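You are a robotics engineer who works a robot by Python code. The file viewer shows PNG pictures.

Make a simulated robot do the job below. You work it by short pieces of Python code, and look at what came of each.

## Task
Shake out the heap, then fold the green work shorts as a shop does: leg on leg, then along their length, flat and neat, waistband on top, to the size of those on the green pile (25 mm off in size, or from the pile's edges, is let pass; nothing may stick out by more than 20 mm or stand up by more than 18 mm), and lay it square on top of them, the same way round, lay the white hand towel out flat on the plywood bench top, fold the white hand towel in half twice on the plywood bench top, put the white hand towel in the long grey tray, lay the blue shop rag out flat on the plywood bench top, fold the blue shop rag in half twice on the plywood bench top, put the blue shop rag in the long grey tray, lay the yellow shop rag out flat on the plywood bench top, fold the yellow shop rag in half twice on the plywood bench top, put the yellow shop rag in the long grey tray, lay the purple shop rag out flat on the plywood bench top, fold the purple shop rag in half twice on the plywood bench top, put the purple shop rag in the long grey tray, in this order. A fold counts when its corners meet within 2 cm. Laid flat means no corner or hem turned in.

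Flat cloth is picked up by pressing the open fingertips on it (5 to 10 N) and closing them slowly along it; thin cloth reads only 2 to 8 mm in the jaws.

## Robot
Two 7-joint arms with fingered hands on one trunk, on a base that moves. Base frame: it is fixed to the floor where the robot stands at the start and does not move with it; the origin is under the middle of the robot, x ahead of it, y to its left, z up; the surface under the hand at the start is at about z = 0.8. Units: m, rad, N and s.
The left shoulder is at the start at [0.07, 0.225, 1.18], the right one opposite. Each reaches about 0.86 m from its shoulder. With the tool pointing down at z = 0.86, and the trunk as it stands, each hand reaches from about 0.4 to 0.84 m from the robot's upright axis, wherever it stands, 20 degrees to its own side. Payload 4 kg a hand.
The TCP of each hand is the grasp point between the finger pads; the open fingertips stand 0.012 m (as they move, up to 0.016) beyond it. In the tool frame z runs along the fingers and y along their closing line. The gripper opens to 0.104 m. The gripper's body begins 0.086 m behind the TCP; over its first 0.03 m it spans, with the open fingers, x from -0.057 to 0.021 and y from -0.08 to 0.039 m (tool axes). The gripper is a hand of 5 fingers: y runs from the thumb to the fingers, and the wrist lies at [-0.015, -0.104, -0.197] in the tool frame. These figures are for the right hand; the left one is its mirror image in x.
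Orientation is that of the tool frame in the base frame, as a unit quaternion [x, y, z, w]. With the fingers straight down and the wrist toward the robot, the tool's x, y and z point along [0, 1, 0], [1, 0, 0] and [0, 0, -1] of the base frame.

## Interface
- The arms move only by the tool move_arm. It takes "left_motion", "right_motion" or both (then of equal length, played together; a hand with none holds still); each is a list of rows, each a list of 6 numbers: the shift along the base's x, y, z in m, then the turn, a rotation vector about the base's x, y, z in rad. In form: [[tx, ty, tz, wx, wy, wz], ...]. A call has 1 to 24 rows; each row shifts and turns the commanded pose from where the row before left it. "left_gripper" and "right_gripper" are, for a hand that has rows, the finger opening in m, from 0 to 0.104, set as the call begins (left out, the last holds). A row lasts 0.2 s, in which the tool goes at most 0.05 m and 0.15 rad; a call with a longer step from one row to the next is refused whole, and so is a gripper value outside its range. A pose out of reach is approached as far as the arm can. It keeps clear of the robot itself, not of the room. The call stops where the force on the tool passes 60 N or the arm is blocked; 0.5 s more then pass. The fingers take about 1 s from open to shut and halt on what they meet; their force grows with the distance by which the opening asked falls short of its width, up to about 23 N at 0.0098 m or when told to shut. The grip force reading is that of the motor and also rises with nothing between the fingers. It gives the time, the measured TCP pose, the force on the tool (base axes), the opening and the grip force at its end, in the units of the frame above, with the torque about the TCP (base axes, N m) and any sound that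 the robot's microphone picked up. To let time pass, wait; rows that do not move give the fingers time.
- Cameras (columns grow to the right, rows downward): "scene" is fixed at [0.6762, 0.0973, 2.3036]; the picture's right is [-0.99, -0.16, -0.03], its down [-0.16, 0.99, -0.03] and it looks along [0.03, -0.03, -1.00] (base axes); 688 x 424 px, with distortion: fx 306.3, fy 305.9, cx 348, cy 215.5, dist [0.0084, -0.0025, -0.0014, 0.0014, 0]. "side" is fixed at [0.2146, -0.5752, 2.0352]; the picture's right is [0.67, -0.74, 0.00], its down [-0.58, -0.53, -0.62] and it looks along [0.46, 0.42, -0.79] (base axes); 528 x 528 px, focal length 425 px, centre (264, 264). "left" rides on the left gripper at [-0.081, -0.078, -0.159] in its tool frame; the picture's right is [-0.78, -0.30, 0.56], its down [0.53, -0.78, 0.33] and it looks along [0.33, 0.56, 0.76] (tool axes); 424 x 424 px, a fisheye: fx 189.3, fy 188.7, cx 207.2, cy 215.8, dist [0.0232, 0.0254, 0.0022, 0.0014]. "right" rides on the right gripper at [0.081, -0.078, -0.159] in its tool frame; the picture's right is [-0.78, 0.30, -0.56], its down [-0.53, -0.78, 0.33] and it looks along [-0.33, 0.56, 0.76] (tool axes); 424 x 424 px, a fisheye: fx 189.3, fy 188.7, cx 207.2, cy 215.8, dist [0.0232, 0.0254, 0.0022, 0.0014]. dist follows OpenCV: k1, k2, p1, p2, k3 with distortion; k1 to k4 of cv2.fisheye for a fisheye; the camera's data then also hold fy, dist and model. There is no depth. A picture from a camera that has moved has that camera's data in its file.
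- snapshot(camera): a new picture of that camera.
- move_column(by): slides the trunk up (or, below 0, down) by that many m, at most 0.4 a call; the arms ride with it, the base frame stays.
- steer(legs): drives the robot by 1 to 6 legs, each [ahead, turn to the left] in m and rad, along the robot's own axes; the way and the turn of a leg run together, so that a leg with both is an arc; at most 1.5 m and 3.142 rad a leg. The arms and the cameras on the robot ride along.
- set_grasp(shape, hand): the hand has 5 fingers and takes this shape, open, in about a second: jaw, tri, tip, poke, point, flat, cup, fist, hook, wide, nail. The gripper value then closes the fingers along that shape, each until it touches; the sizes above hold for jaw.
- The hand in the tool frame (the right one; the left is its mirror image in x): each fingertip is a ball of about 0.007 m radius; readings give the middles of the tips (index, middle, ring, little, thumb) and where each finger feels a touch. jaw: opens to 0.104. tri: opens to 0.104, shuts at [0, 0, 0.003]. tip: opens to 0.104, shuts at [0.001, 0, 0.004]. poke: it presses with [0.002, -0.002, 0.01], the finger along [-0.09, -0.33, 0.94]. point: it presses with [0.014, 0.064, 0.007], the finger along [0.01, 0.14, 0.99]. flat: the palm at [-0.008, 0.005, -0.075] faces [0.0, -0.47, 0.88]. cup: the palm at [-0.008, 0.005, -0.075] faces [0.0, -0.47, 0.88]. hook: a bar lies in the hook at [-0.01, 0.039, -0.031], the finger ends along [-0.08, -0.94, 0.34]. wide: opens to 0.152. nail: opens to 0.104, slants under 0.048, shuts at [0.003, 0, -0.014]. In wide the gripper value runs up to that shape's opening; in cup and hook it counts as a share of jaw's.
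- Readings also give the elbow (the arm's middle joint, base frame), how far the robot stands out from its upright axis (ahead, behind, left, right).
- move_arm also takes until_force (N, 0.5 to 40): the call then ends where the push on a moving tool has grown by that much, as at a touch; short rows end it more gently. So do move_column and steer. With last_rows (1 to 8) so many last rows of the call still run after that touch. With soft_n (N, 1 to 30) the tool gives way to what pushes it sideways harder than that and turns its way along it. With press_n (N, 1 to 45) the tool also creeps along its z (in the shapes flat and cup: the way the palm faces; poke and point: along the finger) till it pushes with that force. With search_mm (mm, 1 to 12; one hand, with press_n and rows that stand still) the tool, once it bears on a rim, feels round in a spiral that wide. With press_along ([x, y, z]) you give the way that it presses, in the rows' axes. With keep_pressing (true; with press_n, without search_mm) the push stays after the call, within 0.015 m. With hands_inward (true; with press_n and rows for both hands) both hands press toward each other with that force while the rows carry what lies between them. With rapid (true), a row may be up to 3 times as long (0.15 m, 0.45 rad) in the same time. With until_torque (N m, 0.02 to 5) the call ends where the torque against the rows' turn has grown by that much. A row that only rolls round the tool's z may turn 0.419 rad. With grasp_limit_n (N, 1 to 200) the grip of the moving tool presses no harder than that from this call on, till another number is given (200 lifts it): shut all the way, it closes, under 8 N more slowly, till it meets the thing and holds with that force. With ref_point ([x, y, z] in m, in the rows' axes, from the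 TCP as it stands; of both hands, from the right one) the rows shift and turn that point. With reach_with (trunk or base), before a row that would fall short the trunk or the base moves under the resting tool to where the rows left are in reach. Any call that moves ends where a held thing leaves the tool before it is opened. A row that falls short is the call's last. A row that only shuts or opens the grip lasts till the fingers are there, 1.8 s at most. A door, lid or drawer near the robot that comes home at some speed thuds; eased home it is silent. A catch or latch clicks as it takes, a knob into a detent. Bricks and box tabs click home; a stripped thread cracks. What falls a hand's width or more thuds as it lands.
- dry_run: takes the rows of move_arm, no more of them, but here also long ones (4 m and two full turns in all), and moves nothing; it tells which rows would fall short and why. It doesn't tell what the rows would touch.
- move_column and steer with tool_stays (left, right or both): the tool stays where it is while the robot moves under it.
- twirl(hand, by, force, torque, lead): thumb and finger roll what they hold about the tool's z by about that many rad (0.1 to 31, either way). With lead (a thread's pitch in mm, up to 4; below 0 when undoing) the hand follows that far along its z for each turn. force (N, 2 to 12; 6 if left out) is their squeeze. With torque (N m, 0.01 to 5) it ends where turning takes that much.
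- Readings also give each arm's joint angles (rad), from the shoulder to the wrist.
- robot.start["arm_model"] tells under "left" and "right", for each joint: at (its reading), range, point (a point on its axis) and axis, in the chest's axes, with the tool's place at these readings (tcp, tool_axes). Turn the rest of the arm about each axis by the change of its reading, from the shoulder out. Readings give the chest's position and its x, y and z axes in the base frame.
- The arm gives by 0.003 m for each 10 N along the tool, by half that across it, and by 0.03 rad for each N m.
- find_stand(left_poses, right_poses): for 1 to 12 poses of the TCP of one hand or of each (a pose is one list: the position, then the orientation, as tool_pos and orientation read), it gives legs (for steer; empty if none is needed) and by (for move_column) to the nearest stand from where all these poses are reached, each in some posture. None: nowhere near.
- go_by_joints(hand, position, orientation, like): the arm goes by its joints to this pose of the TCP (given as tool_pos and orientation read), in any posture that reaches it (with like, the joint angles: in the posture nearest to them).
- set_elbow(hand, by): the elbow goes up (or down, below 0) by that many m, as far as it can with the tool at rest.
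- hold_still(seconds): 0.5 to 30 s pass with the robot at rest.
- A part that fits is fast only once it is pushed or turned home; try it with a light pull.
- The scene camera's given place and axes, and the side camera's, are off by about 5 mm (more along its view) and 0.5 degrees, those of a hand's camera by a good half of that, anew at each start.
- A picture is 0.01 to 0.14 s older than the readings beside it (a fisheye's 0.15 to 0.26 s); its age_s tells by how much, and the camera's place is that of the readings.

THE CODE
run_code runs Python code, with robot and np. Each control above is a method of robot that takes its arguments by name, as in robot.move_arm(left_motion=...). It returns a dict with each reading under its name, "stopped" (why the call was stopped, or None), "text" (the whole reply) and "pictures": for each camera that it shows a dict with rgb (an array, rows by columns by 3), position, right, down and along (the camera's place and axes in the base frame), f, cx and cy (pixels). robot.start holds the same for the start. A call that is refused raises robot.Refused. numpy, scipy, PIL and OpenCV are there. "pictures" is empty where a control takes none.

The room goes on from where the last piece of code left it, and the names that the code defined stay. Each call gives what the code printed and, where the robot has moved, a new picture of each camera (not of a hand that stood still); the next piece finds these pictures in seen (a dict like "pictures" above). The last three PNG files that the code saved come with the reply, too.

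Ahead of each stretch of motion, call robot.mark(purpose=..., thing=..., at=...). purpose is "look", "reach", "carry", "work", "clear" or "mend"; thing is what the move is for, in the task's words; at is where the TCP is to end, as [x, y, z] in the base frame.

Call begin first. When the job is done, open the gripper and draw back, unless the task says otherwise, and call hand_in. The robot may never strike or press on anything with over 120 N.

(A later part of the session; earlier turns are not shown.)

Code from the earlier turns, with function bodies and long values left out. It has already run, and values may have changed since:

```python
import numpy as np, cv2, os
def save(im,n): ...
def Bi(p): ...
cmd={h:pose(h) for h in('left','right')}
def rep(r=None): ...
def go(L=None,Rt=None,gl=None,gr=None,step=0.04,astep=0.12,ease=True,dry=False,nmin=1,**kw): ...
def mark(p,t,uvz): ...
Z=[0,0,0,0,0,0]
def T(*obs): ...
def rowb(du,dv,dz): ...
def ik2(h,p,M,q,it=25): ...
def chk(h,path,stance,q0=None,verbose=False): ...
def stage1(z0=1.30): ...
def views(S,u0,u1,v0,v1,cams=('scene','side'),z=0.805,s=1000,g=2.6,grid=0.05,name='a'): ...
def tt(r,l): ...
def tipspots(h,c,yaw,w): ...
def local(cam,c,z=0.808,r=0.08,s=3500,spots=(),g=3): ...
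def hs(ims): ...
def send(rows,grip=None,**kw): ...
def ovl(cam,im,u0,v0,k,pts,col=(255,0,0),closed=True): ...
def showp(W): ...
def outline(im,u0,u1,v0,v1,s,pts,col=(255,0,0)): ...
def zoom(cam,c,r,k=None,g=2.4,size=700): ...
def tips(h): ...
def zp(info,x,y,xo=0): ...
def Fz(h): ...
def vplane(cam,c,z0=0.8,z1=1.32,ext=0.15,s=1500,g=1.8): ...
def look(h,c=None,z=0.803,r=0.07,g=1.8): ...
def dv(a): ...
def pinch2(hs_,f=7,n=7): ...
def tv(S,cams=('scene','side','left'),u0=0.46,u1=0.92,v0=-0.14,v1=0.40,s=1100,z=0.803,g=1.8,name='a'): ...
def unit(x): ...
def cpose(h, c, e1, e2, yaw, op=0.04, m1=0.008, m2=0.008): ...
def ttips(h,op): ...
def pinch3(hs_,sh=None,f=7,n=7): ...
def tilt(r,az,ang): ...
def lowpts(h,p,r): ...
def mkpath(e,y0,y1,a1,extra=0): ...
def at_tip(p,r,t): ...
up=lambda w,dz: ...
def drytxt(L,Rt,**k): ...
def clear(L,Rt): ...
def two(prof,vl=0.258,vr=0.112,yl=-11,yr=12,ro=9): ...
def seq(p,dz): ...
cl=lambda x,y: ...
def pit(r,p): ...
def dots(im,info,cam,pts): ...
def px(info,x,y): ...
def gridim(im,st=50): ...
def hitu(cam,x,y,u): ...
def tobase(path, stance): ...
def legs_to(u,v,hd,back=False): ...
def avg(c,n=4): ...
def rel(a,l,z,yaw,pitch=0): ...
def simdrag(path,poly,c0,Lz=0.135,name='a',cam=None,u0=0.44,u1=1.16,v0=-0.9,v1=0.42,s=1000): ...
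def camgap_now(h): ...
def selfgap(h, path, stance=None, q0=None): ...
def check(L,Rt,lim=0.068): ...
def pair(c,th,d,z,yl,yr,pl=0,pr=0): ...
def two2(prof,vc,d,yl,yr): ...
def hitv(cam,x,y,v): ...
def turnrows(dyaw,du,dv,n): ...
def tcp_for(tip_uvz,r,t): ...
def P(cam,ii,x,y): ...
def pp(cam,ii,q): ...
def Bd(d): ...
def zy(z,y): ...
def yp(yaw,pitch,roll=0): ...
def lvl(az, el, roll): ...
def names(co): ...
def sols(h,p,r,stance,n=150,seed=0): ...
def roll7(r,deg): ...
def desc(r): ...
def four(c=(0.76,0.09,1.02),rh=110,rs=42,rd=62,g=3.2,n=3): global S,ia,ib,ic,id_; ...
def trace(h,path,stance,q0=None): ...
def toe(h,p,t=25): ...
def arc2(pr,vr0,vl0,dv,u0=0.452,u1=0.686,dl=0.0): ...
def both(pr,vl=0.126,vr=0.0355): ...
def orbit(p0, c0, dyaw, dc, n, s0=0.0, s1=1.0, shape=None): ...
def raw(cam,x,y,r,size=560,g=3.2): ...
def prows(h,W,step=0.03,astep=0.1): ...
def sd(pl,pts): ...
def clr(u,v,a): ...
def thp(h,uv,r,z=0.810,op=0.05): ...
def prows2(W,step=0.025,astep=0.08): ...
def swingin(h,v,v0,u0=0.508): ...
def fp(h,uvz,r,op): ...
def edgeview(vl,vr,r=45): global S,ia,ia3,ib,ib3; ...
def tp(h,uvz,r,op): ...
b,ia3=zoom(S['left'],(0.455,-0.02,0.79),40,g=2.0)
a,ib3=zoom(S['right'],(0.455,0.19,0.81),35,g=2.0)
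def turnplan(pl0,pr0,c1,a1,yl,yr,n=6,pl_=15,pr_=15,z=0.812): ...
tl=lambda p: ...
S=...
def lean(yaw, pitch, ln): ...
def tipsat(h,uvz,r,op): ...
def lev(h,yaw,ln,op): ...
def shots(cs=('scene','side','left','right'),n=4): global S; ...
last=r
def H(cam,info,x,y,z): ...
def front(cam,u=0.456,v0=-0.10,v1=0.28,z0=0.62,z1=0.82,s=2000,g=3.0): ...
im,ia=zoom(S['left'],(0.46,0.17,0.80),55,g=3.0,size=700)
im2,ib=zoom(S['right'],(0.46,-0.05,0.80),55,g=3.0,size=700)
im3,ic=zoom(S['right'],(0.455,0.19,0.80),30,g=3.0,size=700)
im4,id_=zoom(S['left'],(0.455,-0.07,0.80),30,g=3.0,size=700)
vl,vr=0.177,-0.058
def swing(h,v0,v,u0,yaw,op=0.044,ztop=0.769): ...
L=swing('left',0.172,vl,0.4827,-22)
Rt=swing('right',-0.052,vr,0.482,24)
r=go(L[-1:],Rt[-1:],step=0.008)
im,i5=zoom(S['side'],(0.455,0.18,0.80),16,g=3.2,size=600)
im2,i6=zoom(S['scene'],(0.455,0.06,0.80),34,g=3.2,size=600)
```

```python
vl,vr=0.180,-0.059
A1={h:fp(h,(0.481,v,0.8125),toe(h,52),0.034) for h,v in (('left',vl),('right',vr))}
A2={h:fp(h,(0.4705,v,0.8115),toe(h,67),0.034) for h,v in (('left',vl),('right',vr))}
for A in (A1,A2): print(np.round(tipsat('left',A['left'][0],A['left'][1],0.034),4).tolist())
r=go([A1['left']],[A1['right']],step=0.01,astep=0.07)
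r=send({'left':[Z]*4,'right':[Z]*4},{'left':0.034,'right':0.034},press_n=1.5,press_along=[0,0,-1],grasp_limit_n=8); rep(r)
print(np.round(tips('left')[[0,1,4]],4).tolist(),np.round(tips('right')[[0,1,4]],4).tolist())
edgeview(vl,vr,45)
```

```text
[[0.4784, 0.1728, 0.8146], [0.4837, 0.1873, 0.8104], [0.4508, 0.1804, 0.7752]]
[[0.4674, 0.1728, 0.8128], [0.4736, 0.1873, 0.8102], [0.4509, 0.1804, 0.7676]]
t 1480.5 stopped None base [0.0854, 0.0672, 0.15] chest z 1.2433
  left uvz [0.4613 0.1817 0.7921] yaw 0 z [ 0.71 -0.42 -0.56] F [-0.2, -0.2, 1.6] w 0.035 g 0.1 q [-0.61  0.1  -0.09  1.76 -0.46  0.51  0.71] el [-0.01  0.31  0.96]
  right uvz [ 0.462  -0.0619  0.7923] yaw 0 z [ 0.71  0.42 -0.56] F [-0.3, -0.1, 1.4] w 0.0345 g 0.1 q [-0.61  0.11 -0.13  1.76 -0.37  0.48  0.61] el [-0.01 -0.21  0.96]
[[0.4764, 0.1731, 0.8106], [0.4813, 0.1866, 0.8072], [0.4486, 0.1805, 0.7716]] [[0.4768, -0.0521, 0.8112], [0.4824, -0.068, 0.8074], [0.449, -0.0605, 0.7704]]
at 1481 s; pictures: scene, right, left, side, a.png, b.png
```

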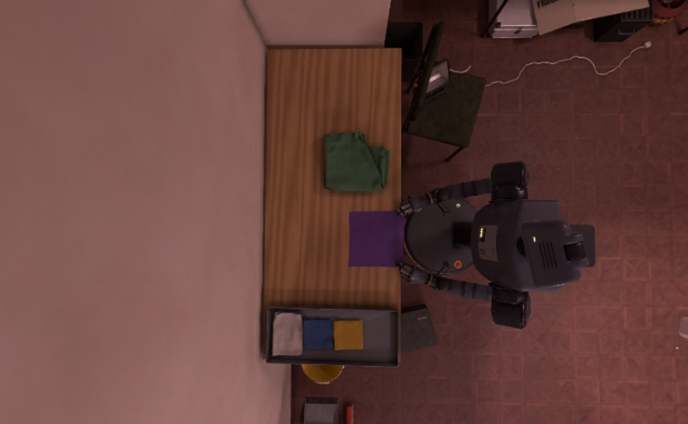

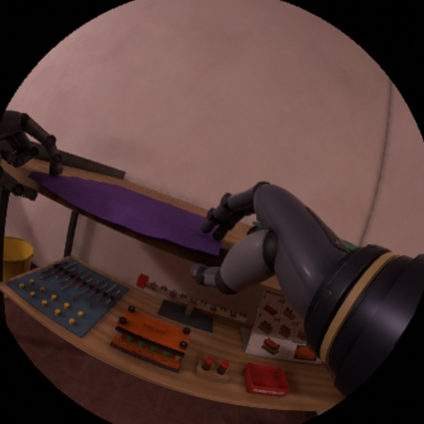

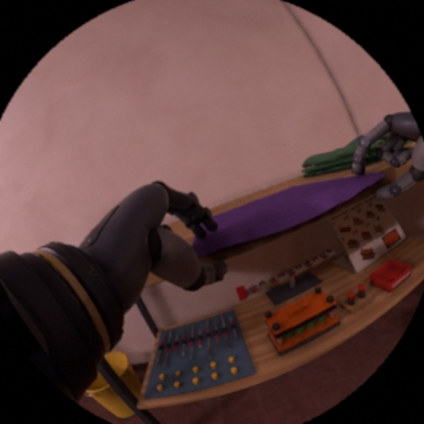

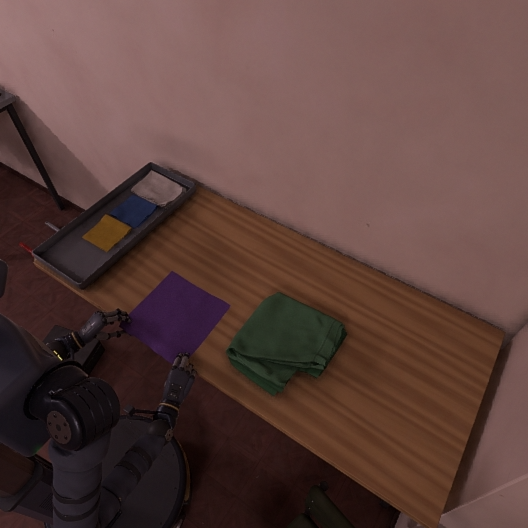

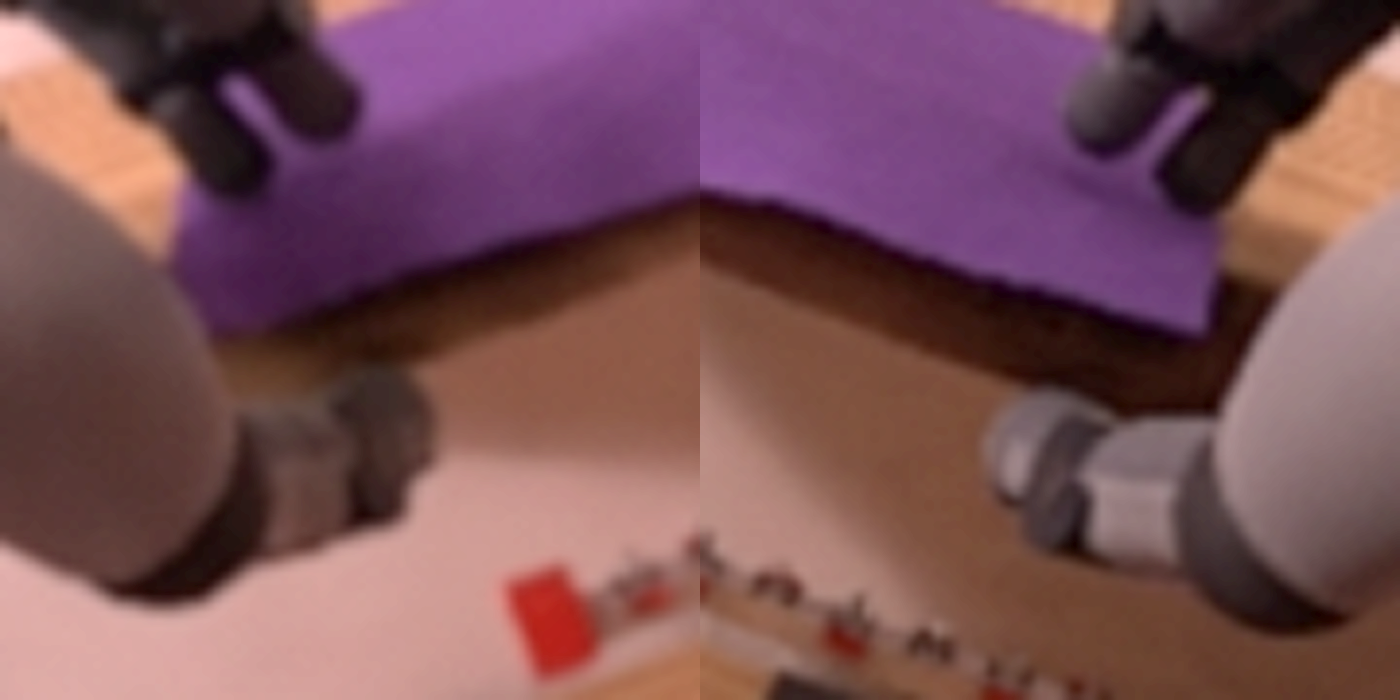

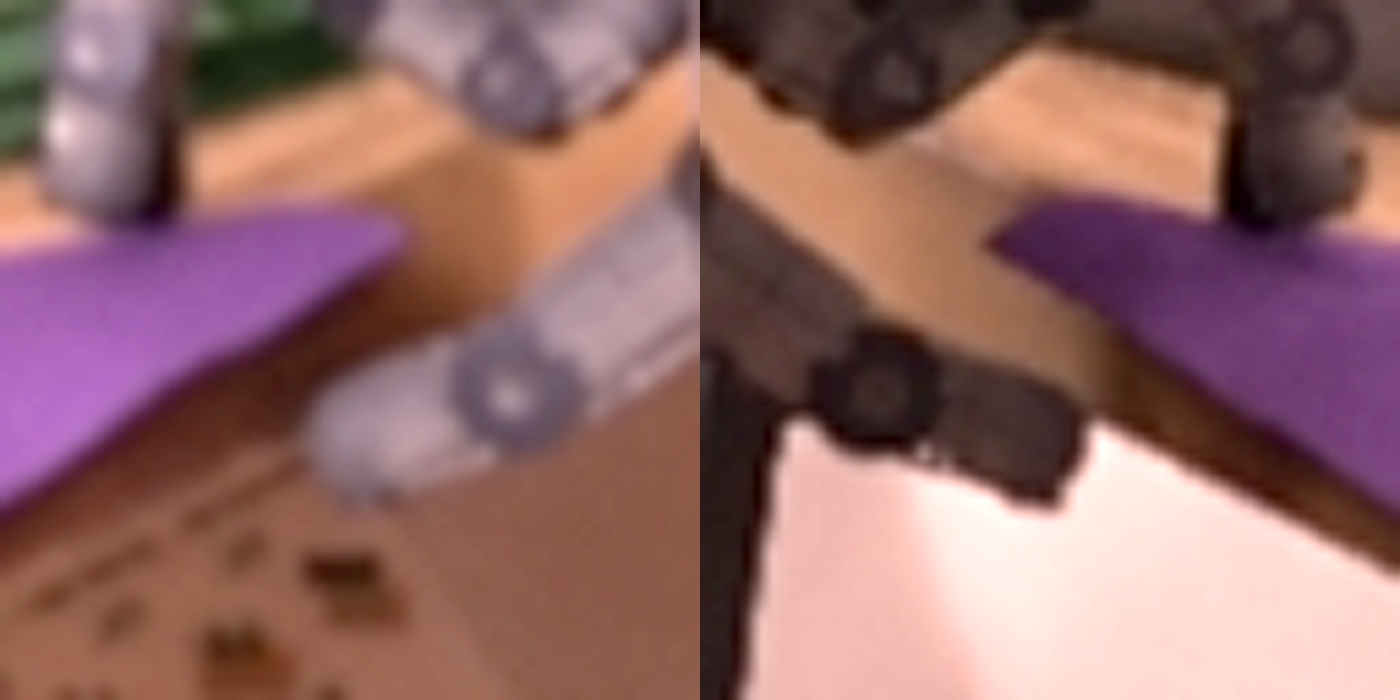

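```python
A2={h:fp(h,(0.4715,v,0.8085),toe(h,68),0.034) for h,v in (('left',0.179),('right',-0.059))}
rows=prows2({h:[A2[h]] for h in A2},step=0.01,astep=0.06)
rows={h:[np.array(x)+np.array([0,0,-0.002/len(rows[h]),0,0,0]) for x in rows[h]] for h in rows}
print(len(rows['left']))
r=send(rows,press_n=1.5,press_along=[0,0,-1]); rep(r)
print(np.round(tips('left')[[0,1,4]],4).tolist(),np.round(tips('right')[[0,1,4]],4).tolist())
edgeview(vl,vr,45)
im,i5=zoom(S['side'],(0.455,0.18,0.80),16,g=3.2,size=600); save(im,'c')
```

```text
6
t 1482.1 stopped None base [0.0854, 0.0672, 0.15] chest z 1.2432
  left uvz [0.4592 0.1807 0.7884] yaw -0 z [ 0.84 -0.42 -0.34] F [0.0, 0.3, -0.1] w 0.0356 g 0.1 q [-0.52  0.   -0.01  1.5  -0.42  0.94  0.52] el [0.02 0.28 0.95]
  right uvz [ 0.4605 -0.0602  0.789 ] yaw -0 z [ 0.84  0.42 -0.34] F [0.0, -0.3, -0.2] w 0.0341 g 0.1 q [-0.52  0.03 -0.07  1.5  -0.34  0.92  0.45] el [ 0.02 -0.18  0.95]
[[0.4687, 0.1721, 0.8103], [0.4743, 0.1856, 0.8084], [0.4524, 0.1795, 0.7652]] [[0.4695, -0.0503, 0.8112], [0.4758, -0.0663, 0.8092], [0.4541, -0.0587, 0.7643]]
at 1482 s; pictures: scene, right, left, side, a.png, b.png, c.png
```

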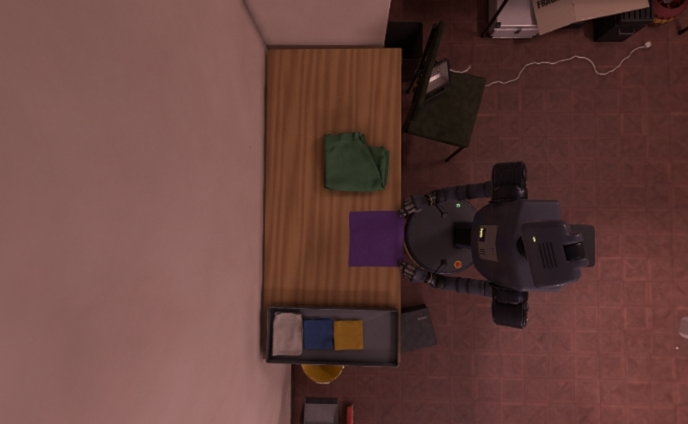

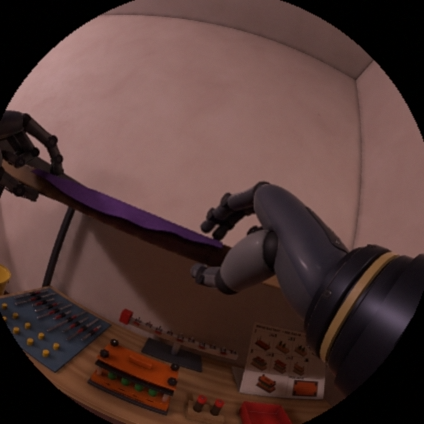

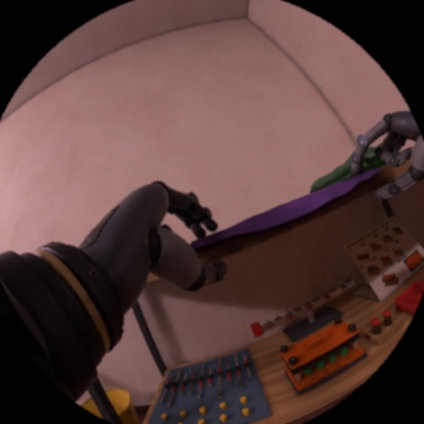

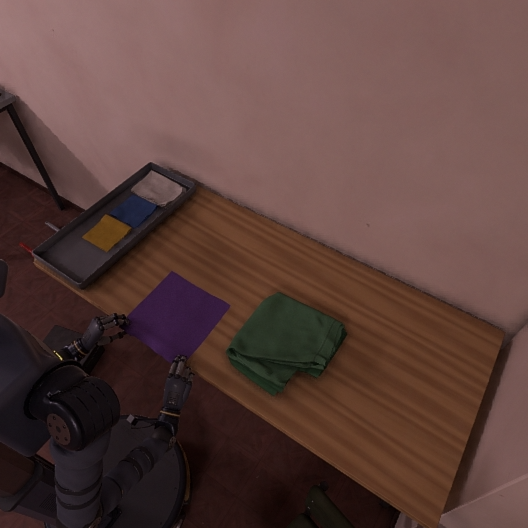

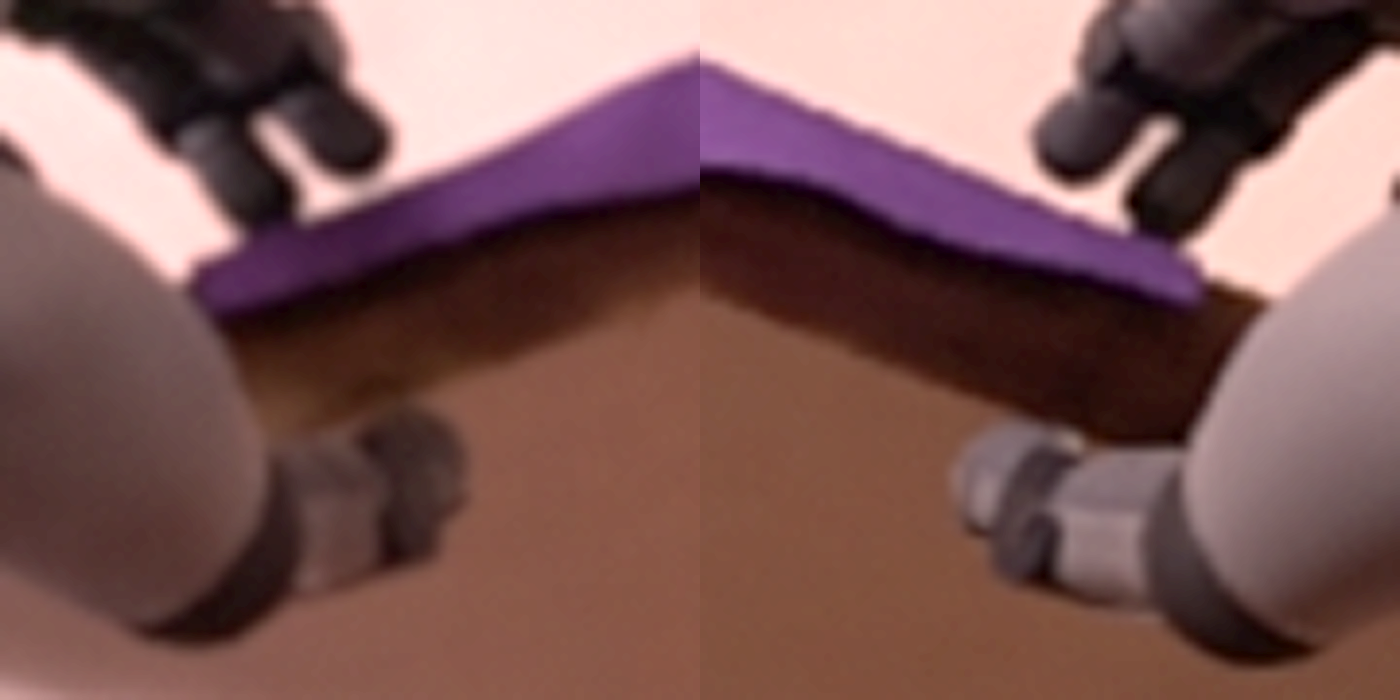

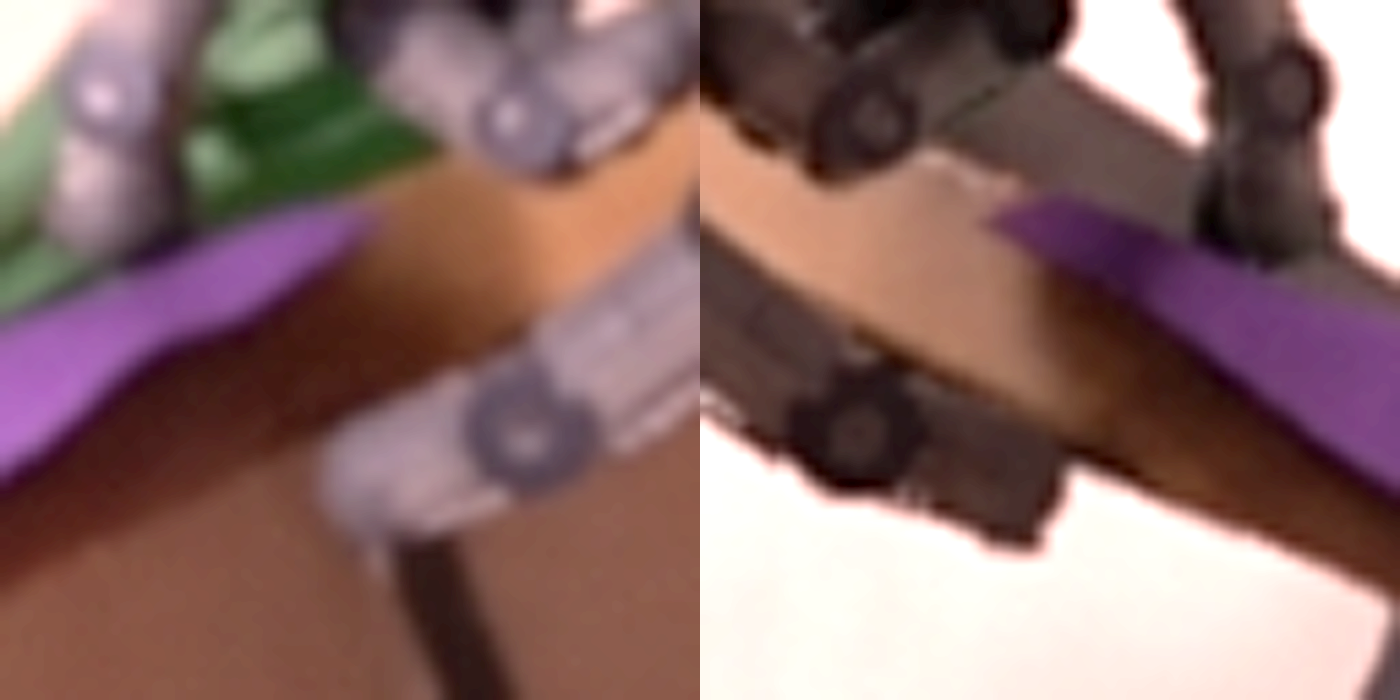

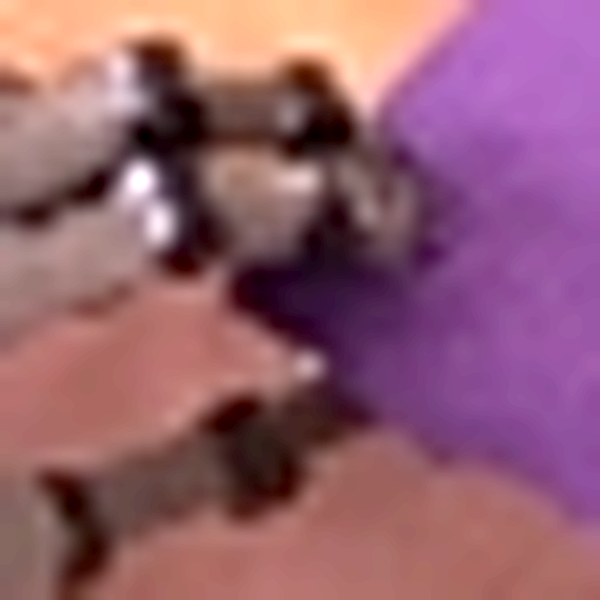

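```python
print('R corner',T(P(S['right'],ib,502,305),P(S['left'],ia3,385,215)))
print('L corner',T(P(S['right'],ib3,285,220),P(S['side'],i5,226,287)))
print('R thumb tip centre',T(P(S['right'],ib,305,478),P(S['left'],ia3,372,490)), np.round(tips('right')[4],4))
print('L thumb tip centre',T(P(S['left'],ia,412,465),P(S['right'],ib3,310,500)), np.round(tips('left')[4],4))
print(Bi(cmd['left'][0]),Bi(cmd['right'][0]))
```

```text
R corner (array([ 0.4538, -0.0751,  0.7985]), array([0.001, 0.001]))
L corner (array([0.4518, 0.2001, 0.7959]), array([0.0005, 0.0005]))
R thumb tip centre (array([ 0.4626, -0.0594,  0.7683]), array([0.0009, 0.0009])) [ 0.4541 -0.0587  0.7643]
L thumb tip centre (array([0.4572, 0.1779, 0.7674]), array([0.0013, 0.0013])) [0.4524 0.1795 0.7652]
[0.4591613  0.18071301 0.7884    ] [ 0.46047619 -0.06018855  0.789     ]
at 1482 s; pictures: none, as the robot has not moved
```

```python
r=go([((0.4545,0.181,0.797),toe('left',73)),((0.4535,0.181,0.806),toe('left',77))],[((0.4545,-0.060,0.797),toe('right',73)),((0.4535,-0.060,0.806),toe('right',77))],step=0.008,astep=0.06)
rep(r); print(np.round(tips('left')[4],4),np.round(tips('right')[4],4))
if max(abs(Fz('left')),abs(Fz('right')))<3:
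    rows=[rowb(0,0,0.0015)]*3+[Z]*6
    r=send({'left':rows,'right':rows},{'left':0.0,'right':0.0},grasp_limit_n=8); rep(r)
    print(np.round(tips('left')[[0,1,4]],4).tolist(),np.round(tips('right')[[0,1,4]],4).tolist())
edgeview(0.18,-0.06,45)
```

```text
t 1483.3 stopped None base [0.0854, 0.0672, 0.15] chest z 1.2435
  left uvz [0.4545 0.1808 0.8076] yaw -1 z [ 0.88 -0.42 -0.21] F [-0.5, 0.0, 0.3] w 0.0356 g 0.0 q [-0.49  0.06 -0.08  1.43 -0.28  1.1   0.37] el [0.02 0.3  0.94]
  right uvz [ 0.4524 -0.06    0.8074] yaw 1 z [ 0.88  0.43 -0.2 ] F [-0.1, -0.2, 1.2] w 0.0341 g 0.1 q [-0.48  0.09 -0.15  1.43 -0.21  1.09  0.3 ] el [ 0.03 -0.2   0.94]
[0.4515 0.1797 0.7836] [ 0.4499 -0.0585  0.782 ]
t 1485.5 stopped None base [0.0854, 0.0672, 0.15] chest z 1.2425
  left uvz [0.4532 0.1814 0.8104] yaw -1 z [ 0.88 -0.42 -0.21] F [-1.4, -0.2, 0.3] w 0.0001 g 8.2 q [-0.49  0.13 -0.16  1.46 -0.18  1.07  0.3 ] el [0.02 0.32 0.95]
  right uvz [ 0.4526 -0.0592  0.8099] yaw 1 z [ 0.88  0.43 -0.21] F [0.1, -0.1, 1.8] w 0.0001 g 7.9 q [-0.48  0.14 -0.21  1.45 -0.12  1.07  0.24] el [ 0.03 -0.21  0.94]
[[0.4519, 0.1722, 0.8109], [0.4612, 0.1867, 0.8102], [0.4539, 0.1797, 0.7979]] [[0.4524, -0.0483, 0.8127], [0.4605, -0.0631, 0.8119], [0.4538, -0.0574, 0.8012]]
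at 1487 s; pictures: scene, right, left, side, a.png, b.png
```

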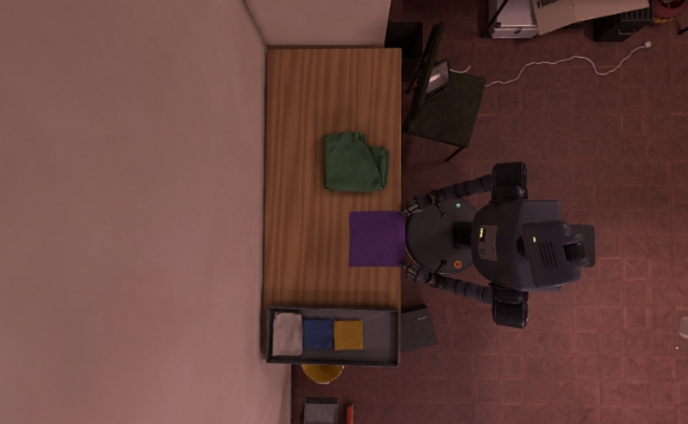

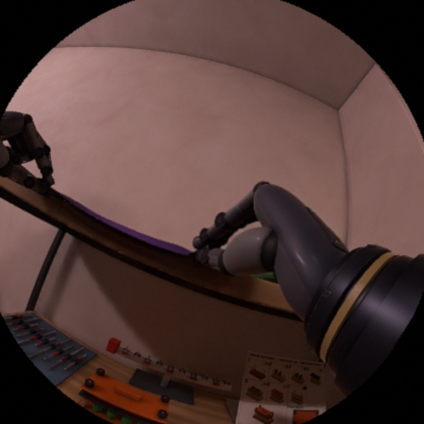

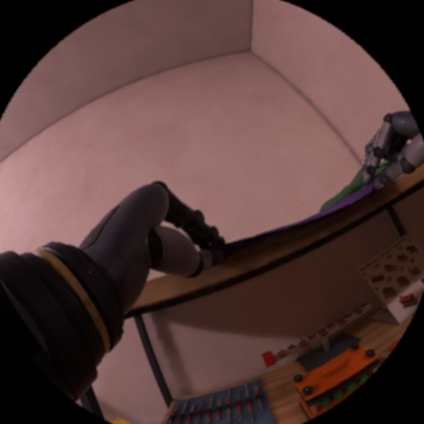

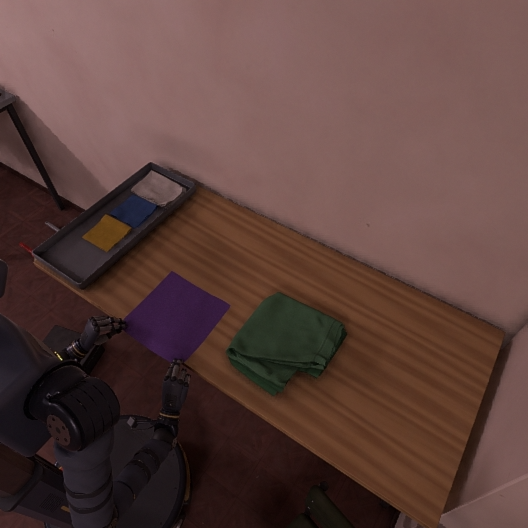

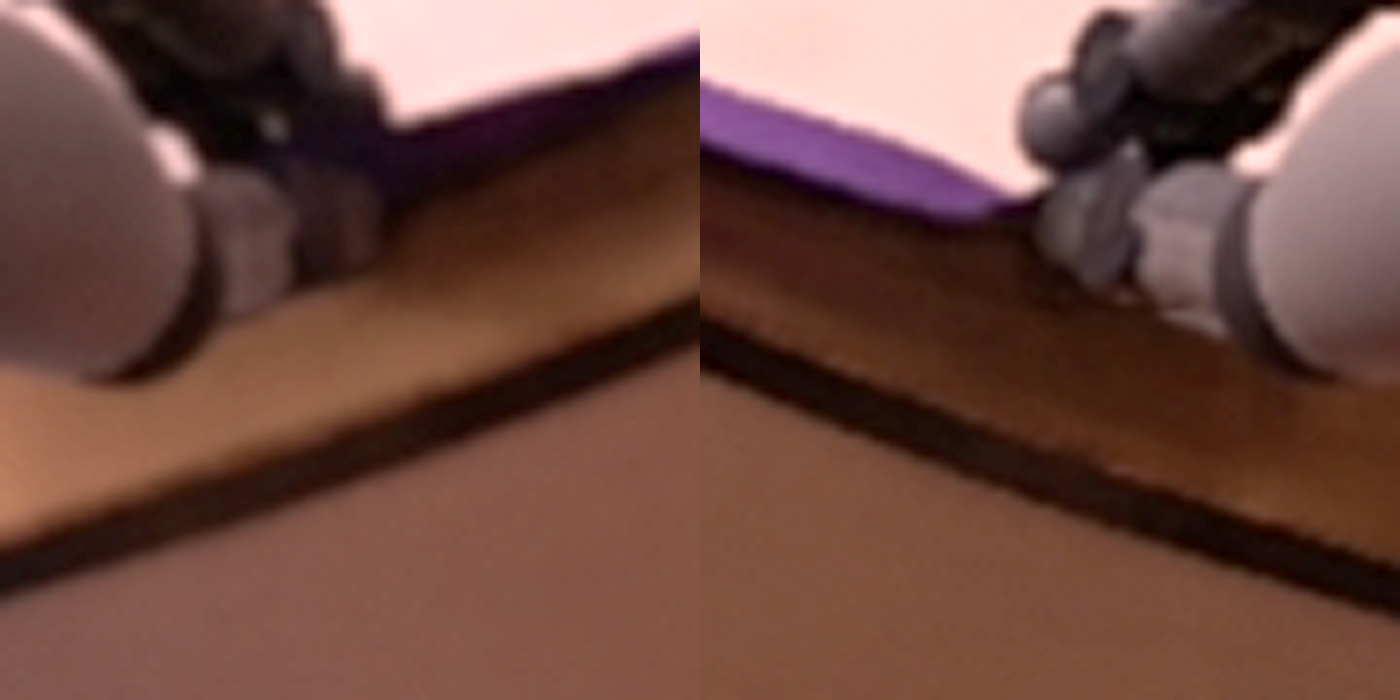

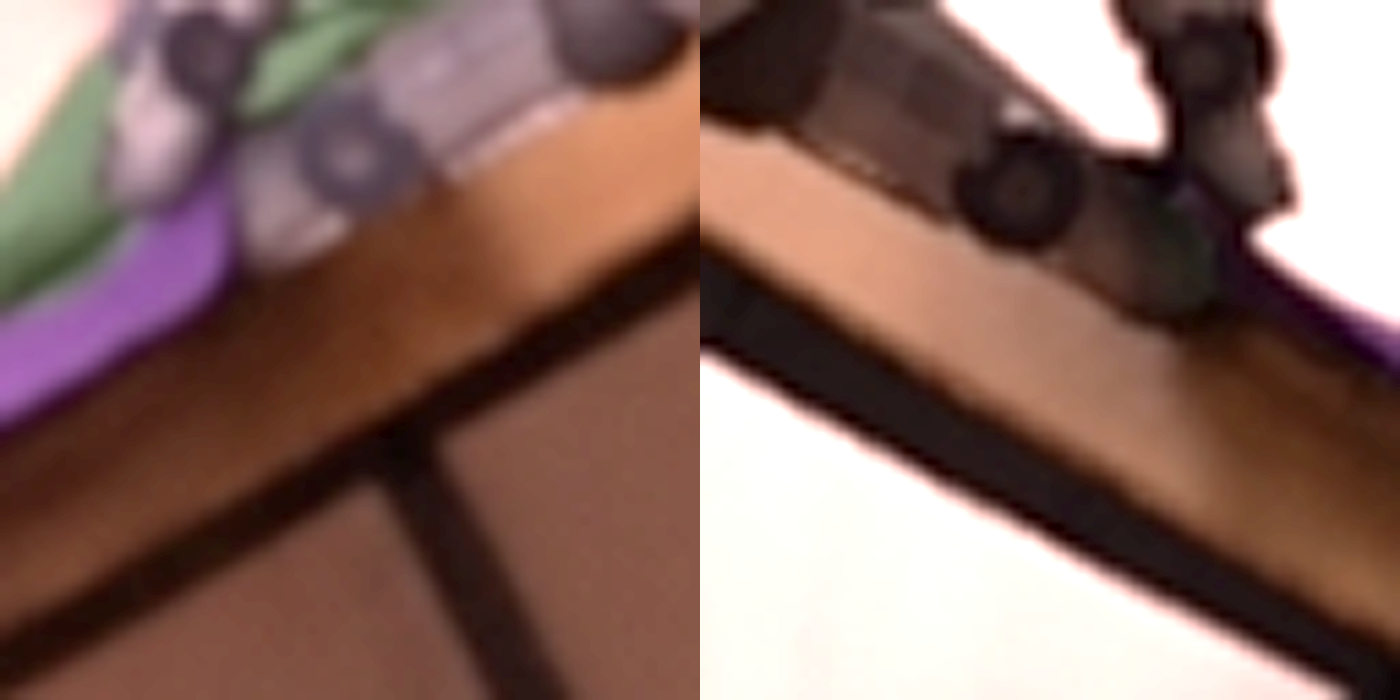

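```python
mark('work','purple shop rag',(0.70,0.18,0.83))
vl,vr=0.1805,-0.0585
def arcw(pts,vl,vr,t=25):
    return [((u,vl,z),toe('left',p,t)) for u,z,p in pts],[((u,vr,z),toe('right',p,t)) for u,z,p in pts]
L,Rt=arcw([(0.453,0.830,68),(0.466,0.858,56)],vl,vr)
r=go(L,Rt,step=0.018,astep=0.09); rep(r)
shots()
tv(S,('scene','side'),0.42,0.78,-0.12,0.24,s=2000,z=0.802,g=2.8,name='b')
im,ia=zoom(S['left'],(0.468,0.18,0.855),45,g=3.4,size=500); im2,ib=zoom(S['right'],(0.468,-0.058,0.855),45,g=3.4,size=500)
im3,ic=zoom(S['right'],(0.468,0.18,0.855),24,g=3.4,size=500); im4,id_=zoom(S['left'],(0.468,-0.058,0.855),24,g=3.4,size=500)
save(hs([im,im3,im2,im4]),'a')
```

```text
t 1488.5 stopped None base [0.0854, 0.0672, 0.15] chest z 1.2428
  left uvz [0.4676 0.1804 0.8568] yaw -0 z [ 0.75 -0.42 -0.51] F [-0.3, 0.6, -0.9] w 0.0001 g 3.4 q [-0.64  0.27 -0.21  1.96 -0.03  0.38  0.35] el [-0.01  0.36  0.98]
  right uvz [ 0.4658 -0.0593  0.8566] yaw 0 z [ 0.75  0.43 -0.51] F [0.0, -0.3, -0.1] w 0.0001 g 8.0 q [-0.64  0.26 -0.24  1.96  0.01  0.38  0.28] el [-0.01 -0.25  0.97]
at 1489 s; pictures: scene, right, left, side, b.png, a.png
```

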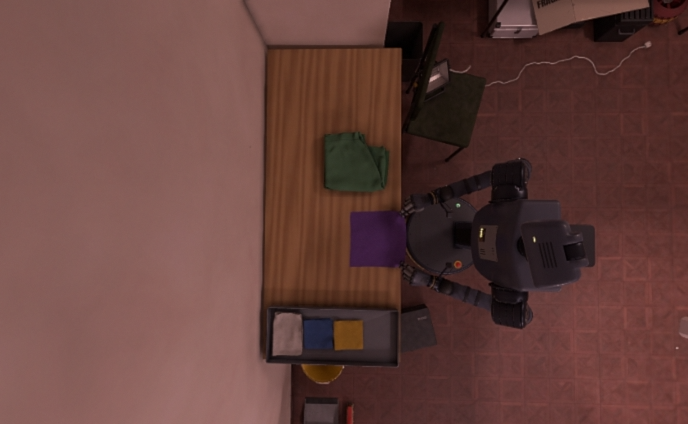

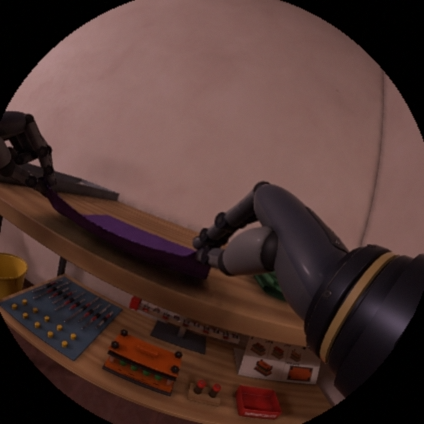

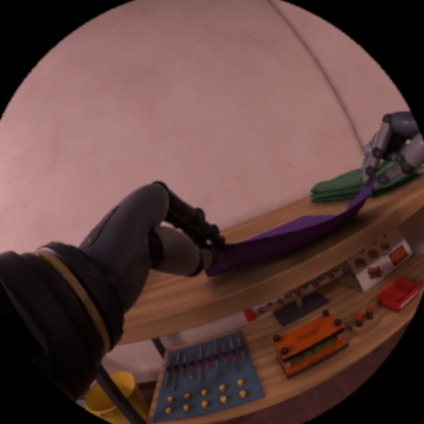

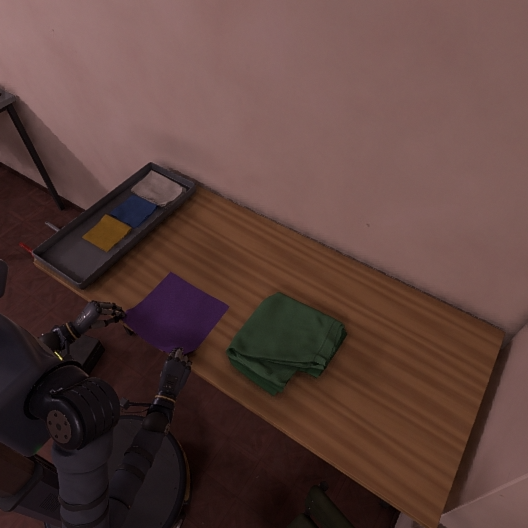

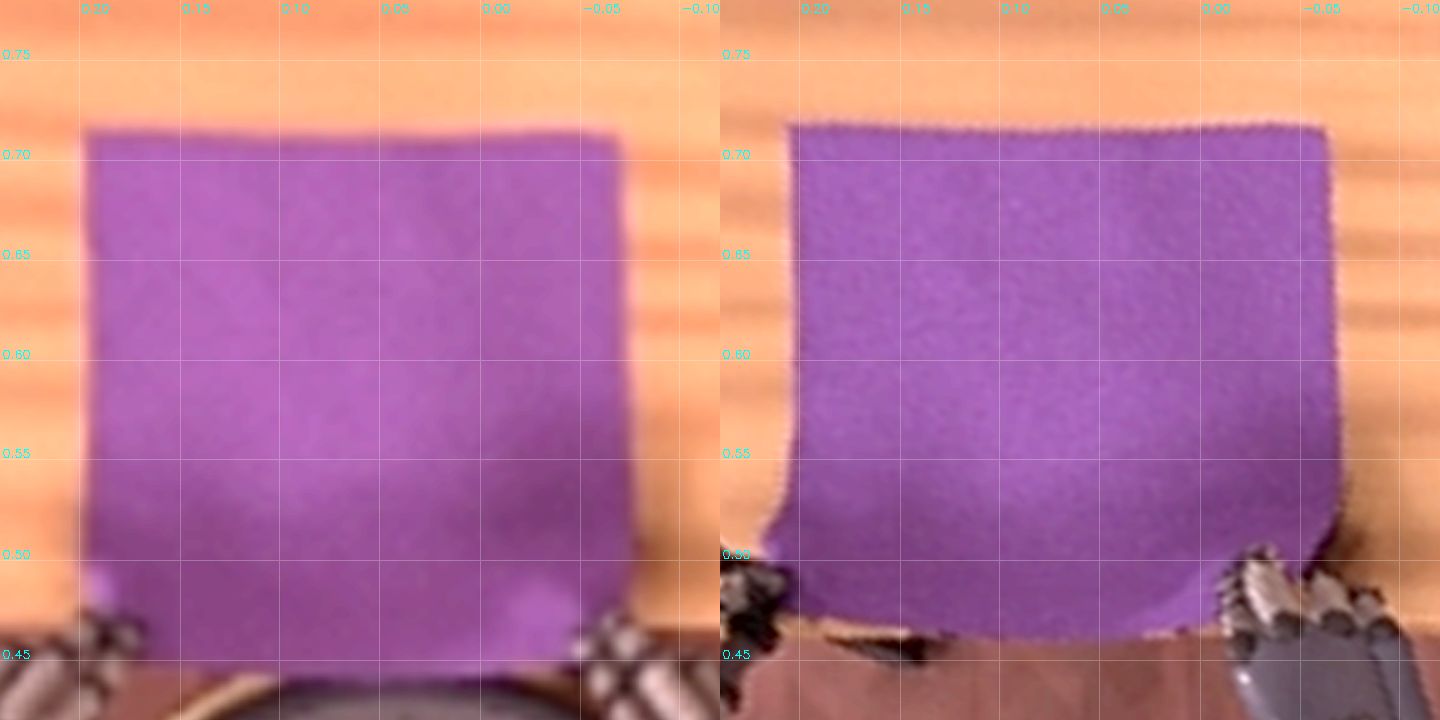

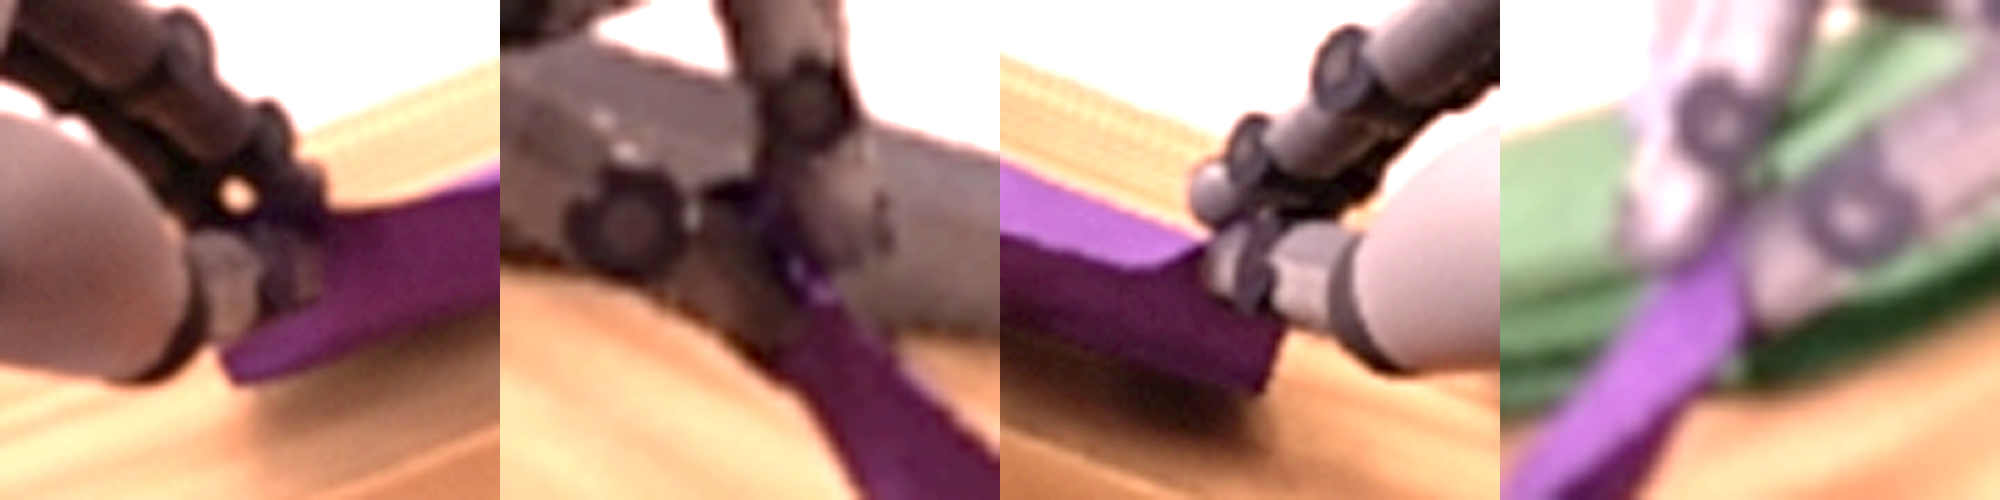

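```python
print(np.round(tips('left')[[0,1,4]],4).tolist(), last['left_fingertips'], last['right_fingertips'])
pts=[(0.480,0.879,46),(0.518,0.909,25),(0.575,0.925,0),(0.630,0.911,-20),(0.667,0.880,-34),(0.685,0.853,-41)]
vls=np.linspace(0.1805,0.184,6); vrs=np.linspace(-0.058,-0.053,6)
L=[((u,v,z),toe('left',p)) for (u,z,p),v in zip(pts,vls)]; Rt=[((u,v,z),toe('right',p)) for (u,z,p),v in zip(pts,vrs)]
E=[((0.698,0.184,0.829),toe('left',-46)),((0.735,0.184,0.84),toe('left',-46))]; ER=[((0.698,-0.053,0.829),toe('right',-46)),((0.735,-0.053,0.84),toe('right',-46))]
print(check(L+E,Rt+ER))
```

```text
[[0.4688, 0.1695, 0.8579], [0.4731, 0.1868, 0.8533], [0.4646, 0.1779, 0.8468]] [[-0.0097, 0.0016, 0.005], [0.0085, 0.0001, 0.0032], [0.0247, -0.006, -0.0614], [0.036, -0.0066, -0.0683], [-0.001, -0.01, 0.0039]] [[0.0102, 0.0027, 0.0039], [-0.0066, 0.0037, 0.0049], [-0.0255, -0.0036, -0.0646], [-0.0367, -0.0061, -0.0702], [0.0003, -0.0082, 0.0036]]
left hand would fall short: row 17 (row 17: the arm is stretched; short by 0.023 m and 0.0 rad; the last pose is in reach with the trunk moved by -0.1 m; with reach_with the robot looks for a place from which the rows are in reach)
right hand would fall short: row 17 (row 17: the arm is stretched; short by 0.021 m and 0.0 rad; t | left cam/forearm [0.107, 0.107, 0.107, 0.107, 0.107, 0.107, 0.107, 0.101] | right cam/forearm [0.107, 0.107, 0.107, 0.107, 0.107, 0.107, 0.107, 0.104] | hands 0.183
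False
at 1489 s; pictures: scene, side
```

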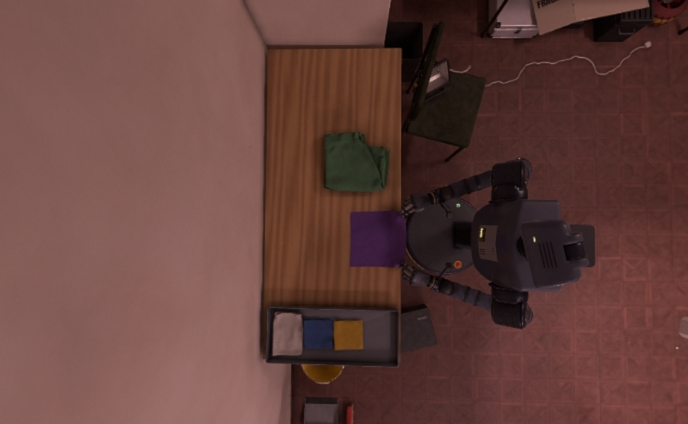

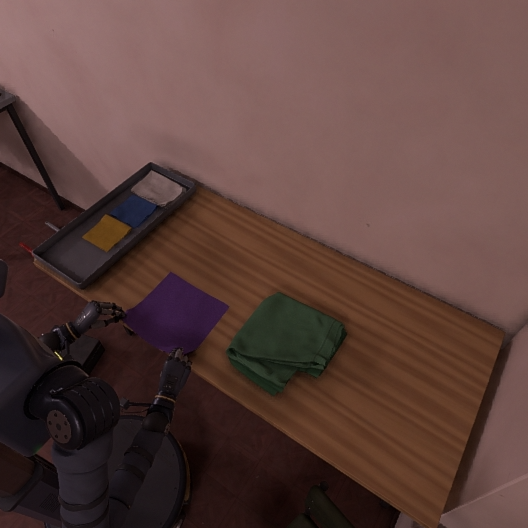

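```python
ep=[(0.703,0.829,-45),(0.72,0.833,-39),(0.738,0.845,-30)]
E=[((u,0.184,z),toe('left',p)) for u,z,p in ep]; ER=[((u,-0.053,z),toe('right',p)) for u,z,p in ep]
if check(L+E,Rt+ER):
    r=go(L,Rt,step=0.022,astep=0.1); rep(r)
    shots()
    tv(S,('scene','side'),0.52,0.80,-0.12,0.24,s=2200,z=0.803,g=2.8,name='b')
    im,ia=zoom(S['left'],(0.68,0.15,0.82),100,g=3.0,size=800); im2,ib=zoom(S['right'],(0.68,-0.02,0.82),100,g=3.0,size=800)
    save(hs([im,im2]),'a')
```

```text
every row is in reach | left cam/forearm [0.107, 0.107, 0.107, 0.107, 0.107, 0.107, 0.107, 0.107, 0.107] | right cam/forearm [0.107, 0.107, 0.107, 0.107, 0.107, 0.107, 0.107, 0.107, 0.107] | hands 0.183
t 1493.5 stopped None base [0.0854, 0.0672, 0.15] chest z 1.2439
  left uvz [0.6864 0.1835 0.8532] yaw -0 z [-0.6  -0.42 -0.68] F [-0.2, -0.7, 0.5] w 0.0001 g 3.7 q [ 0.84  0.2  -0.44  0.92  0.79 -1.61  0.51] el [0.41 0.34 1.04]
  right uvz [ 0.6843 -0.0534  0.8533] yaw 0 z [-0.6   0.43 -0.68] F [-0.1, 0.2, -0.3] w 0.0001 g 8.3 q [ 0.83  0.17 -0.44  0.94  0.78 -1.61  0.55] el [ 0.42 -0.22  1.03]
at 1494 s; pictures: scene, right, left, side, b.png, a.png
```

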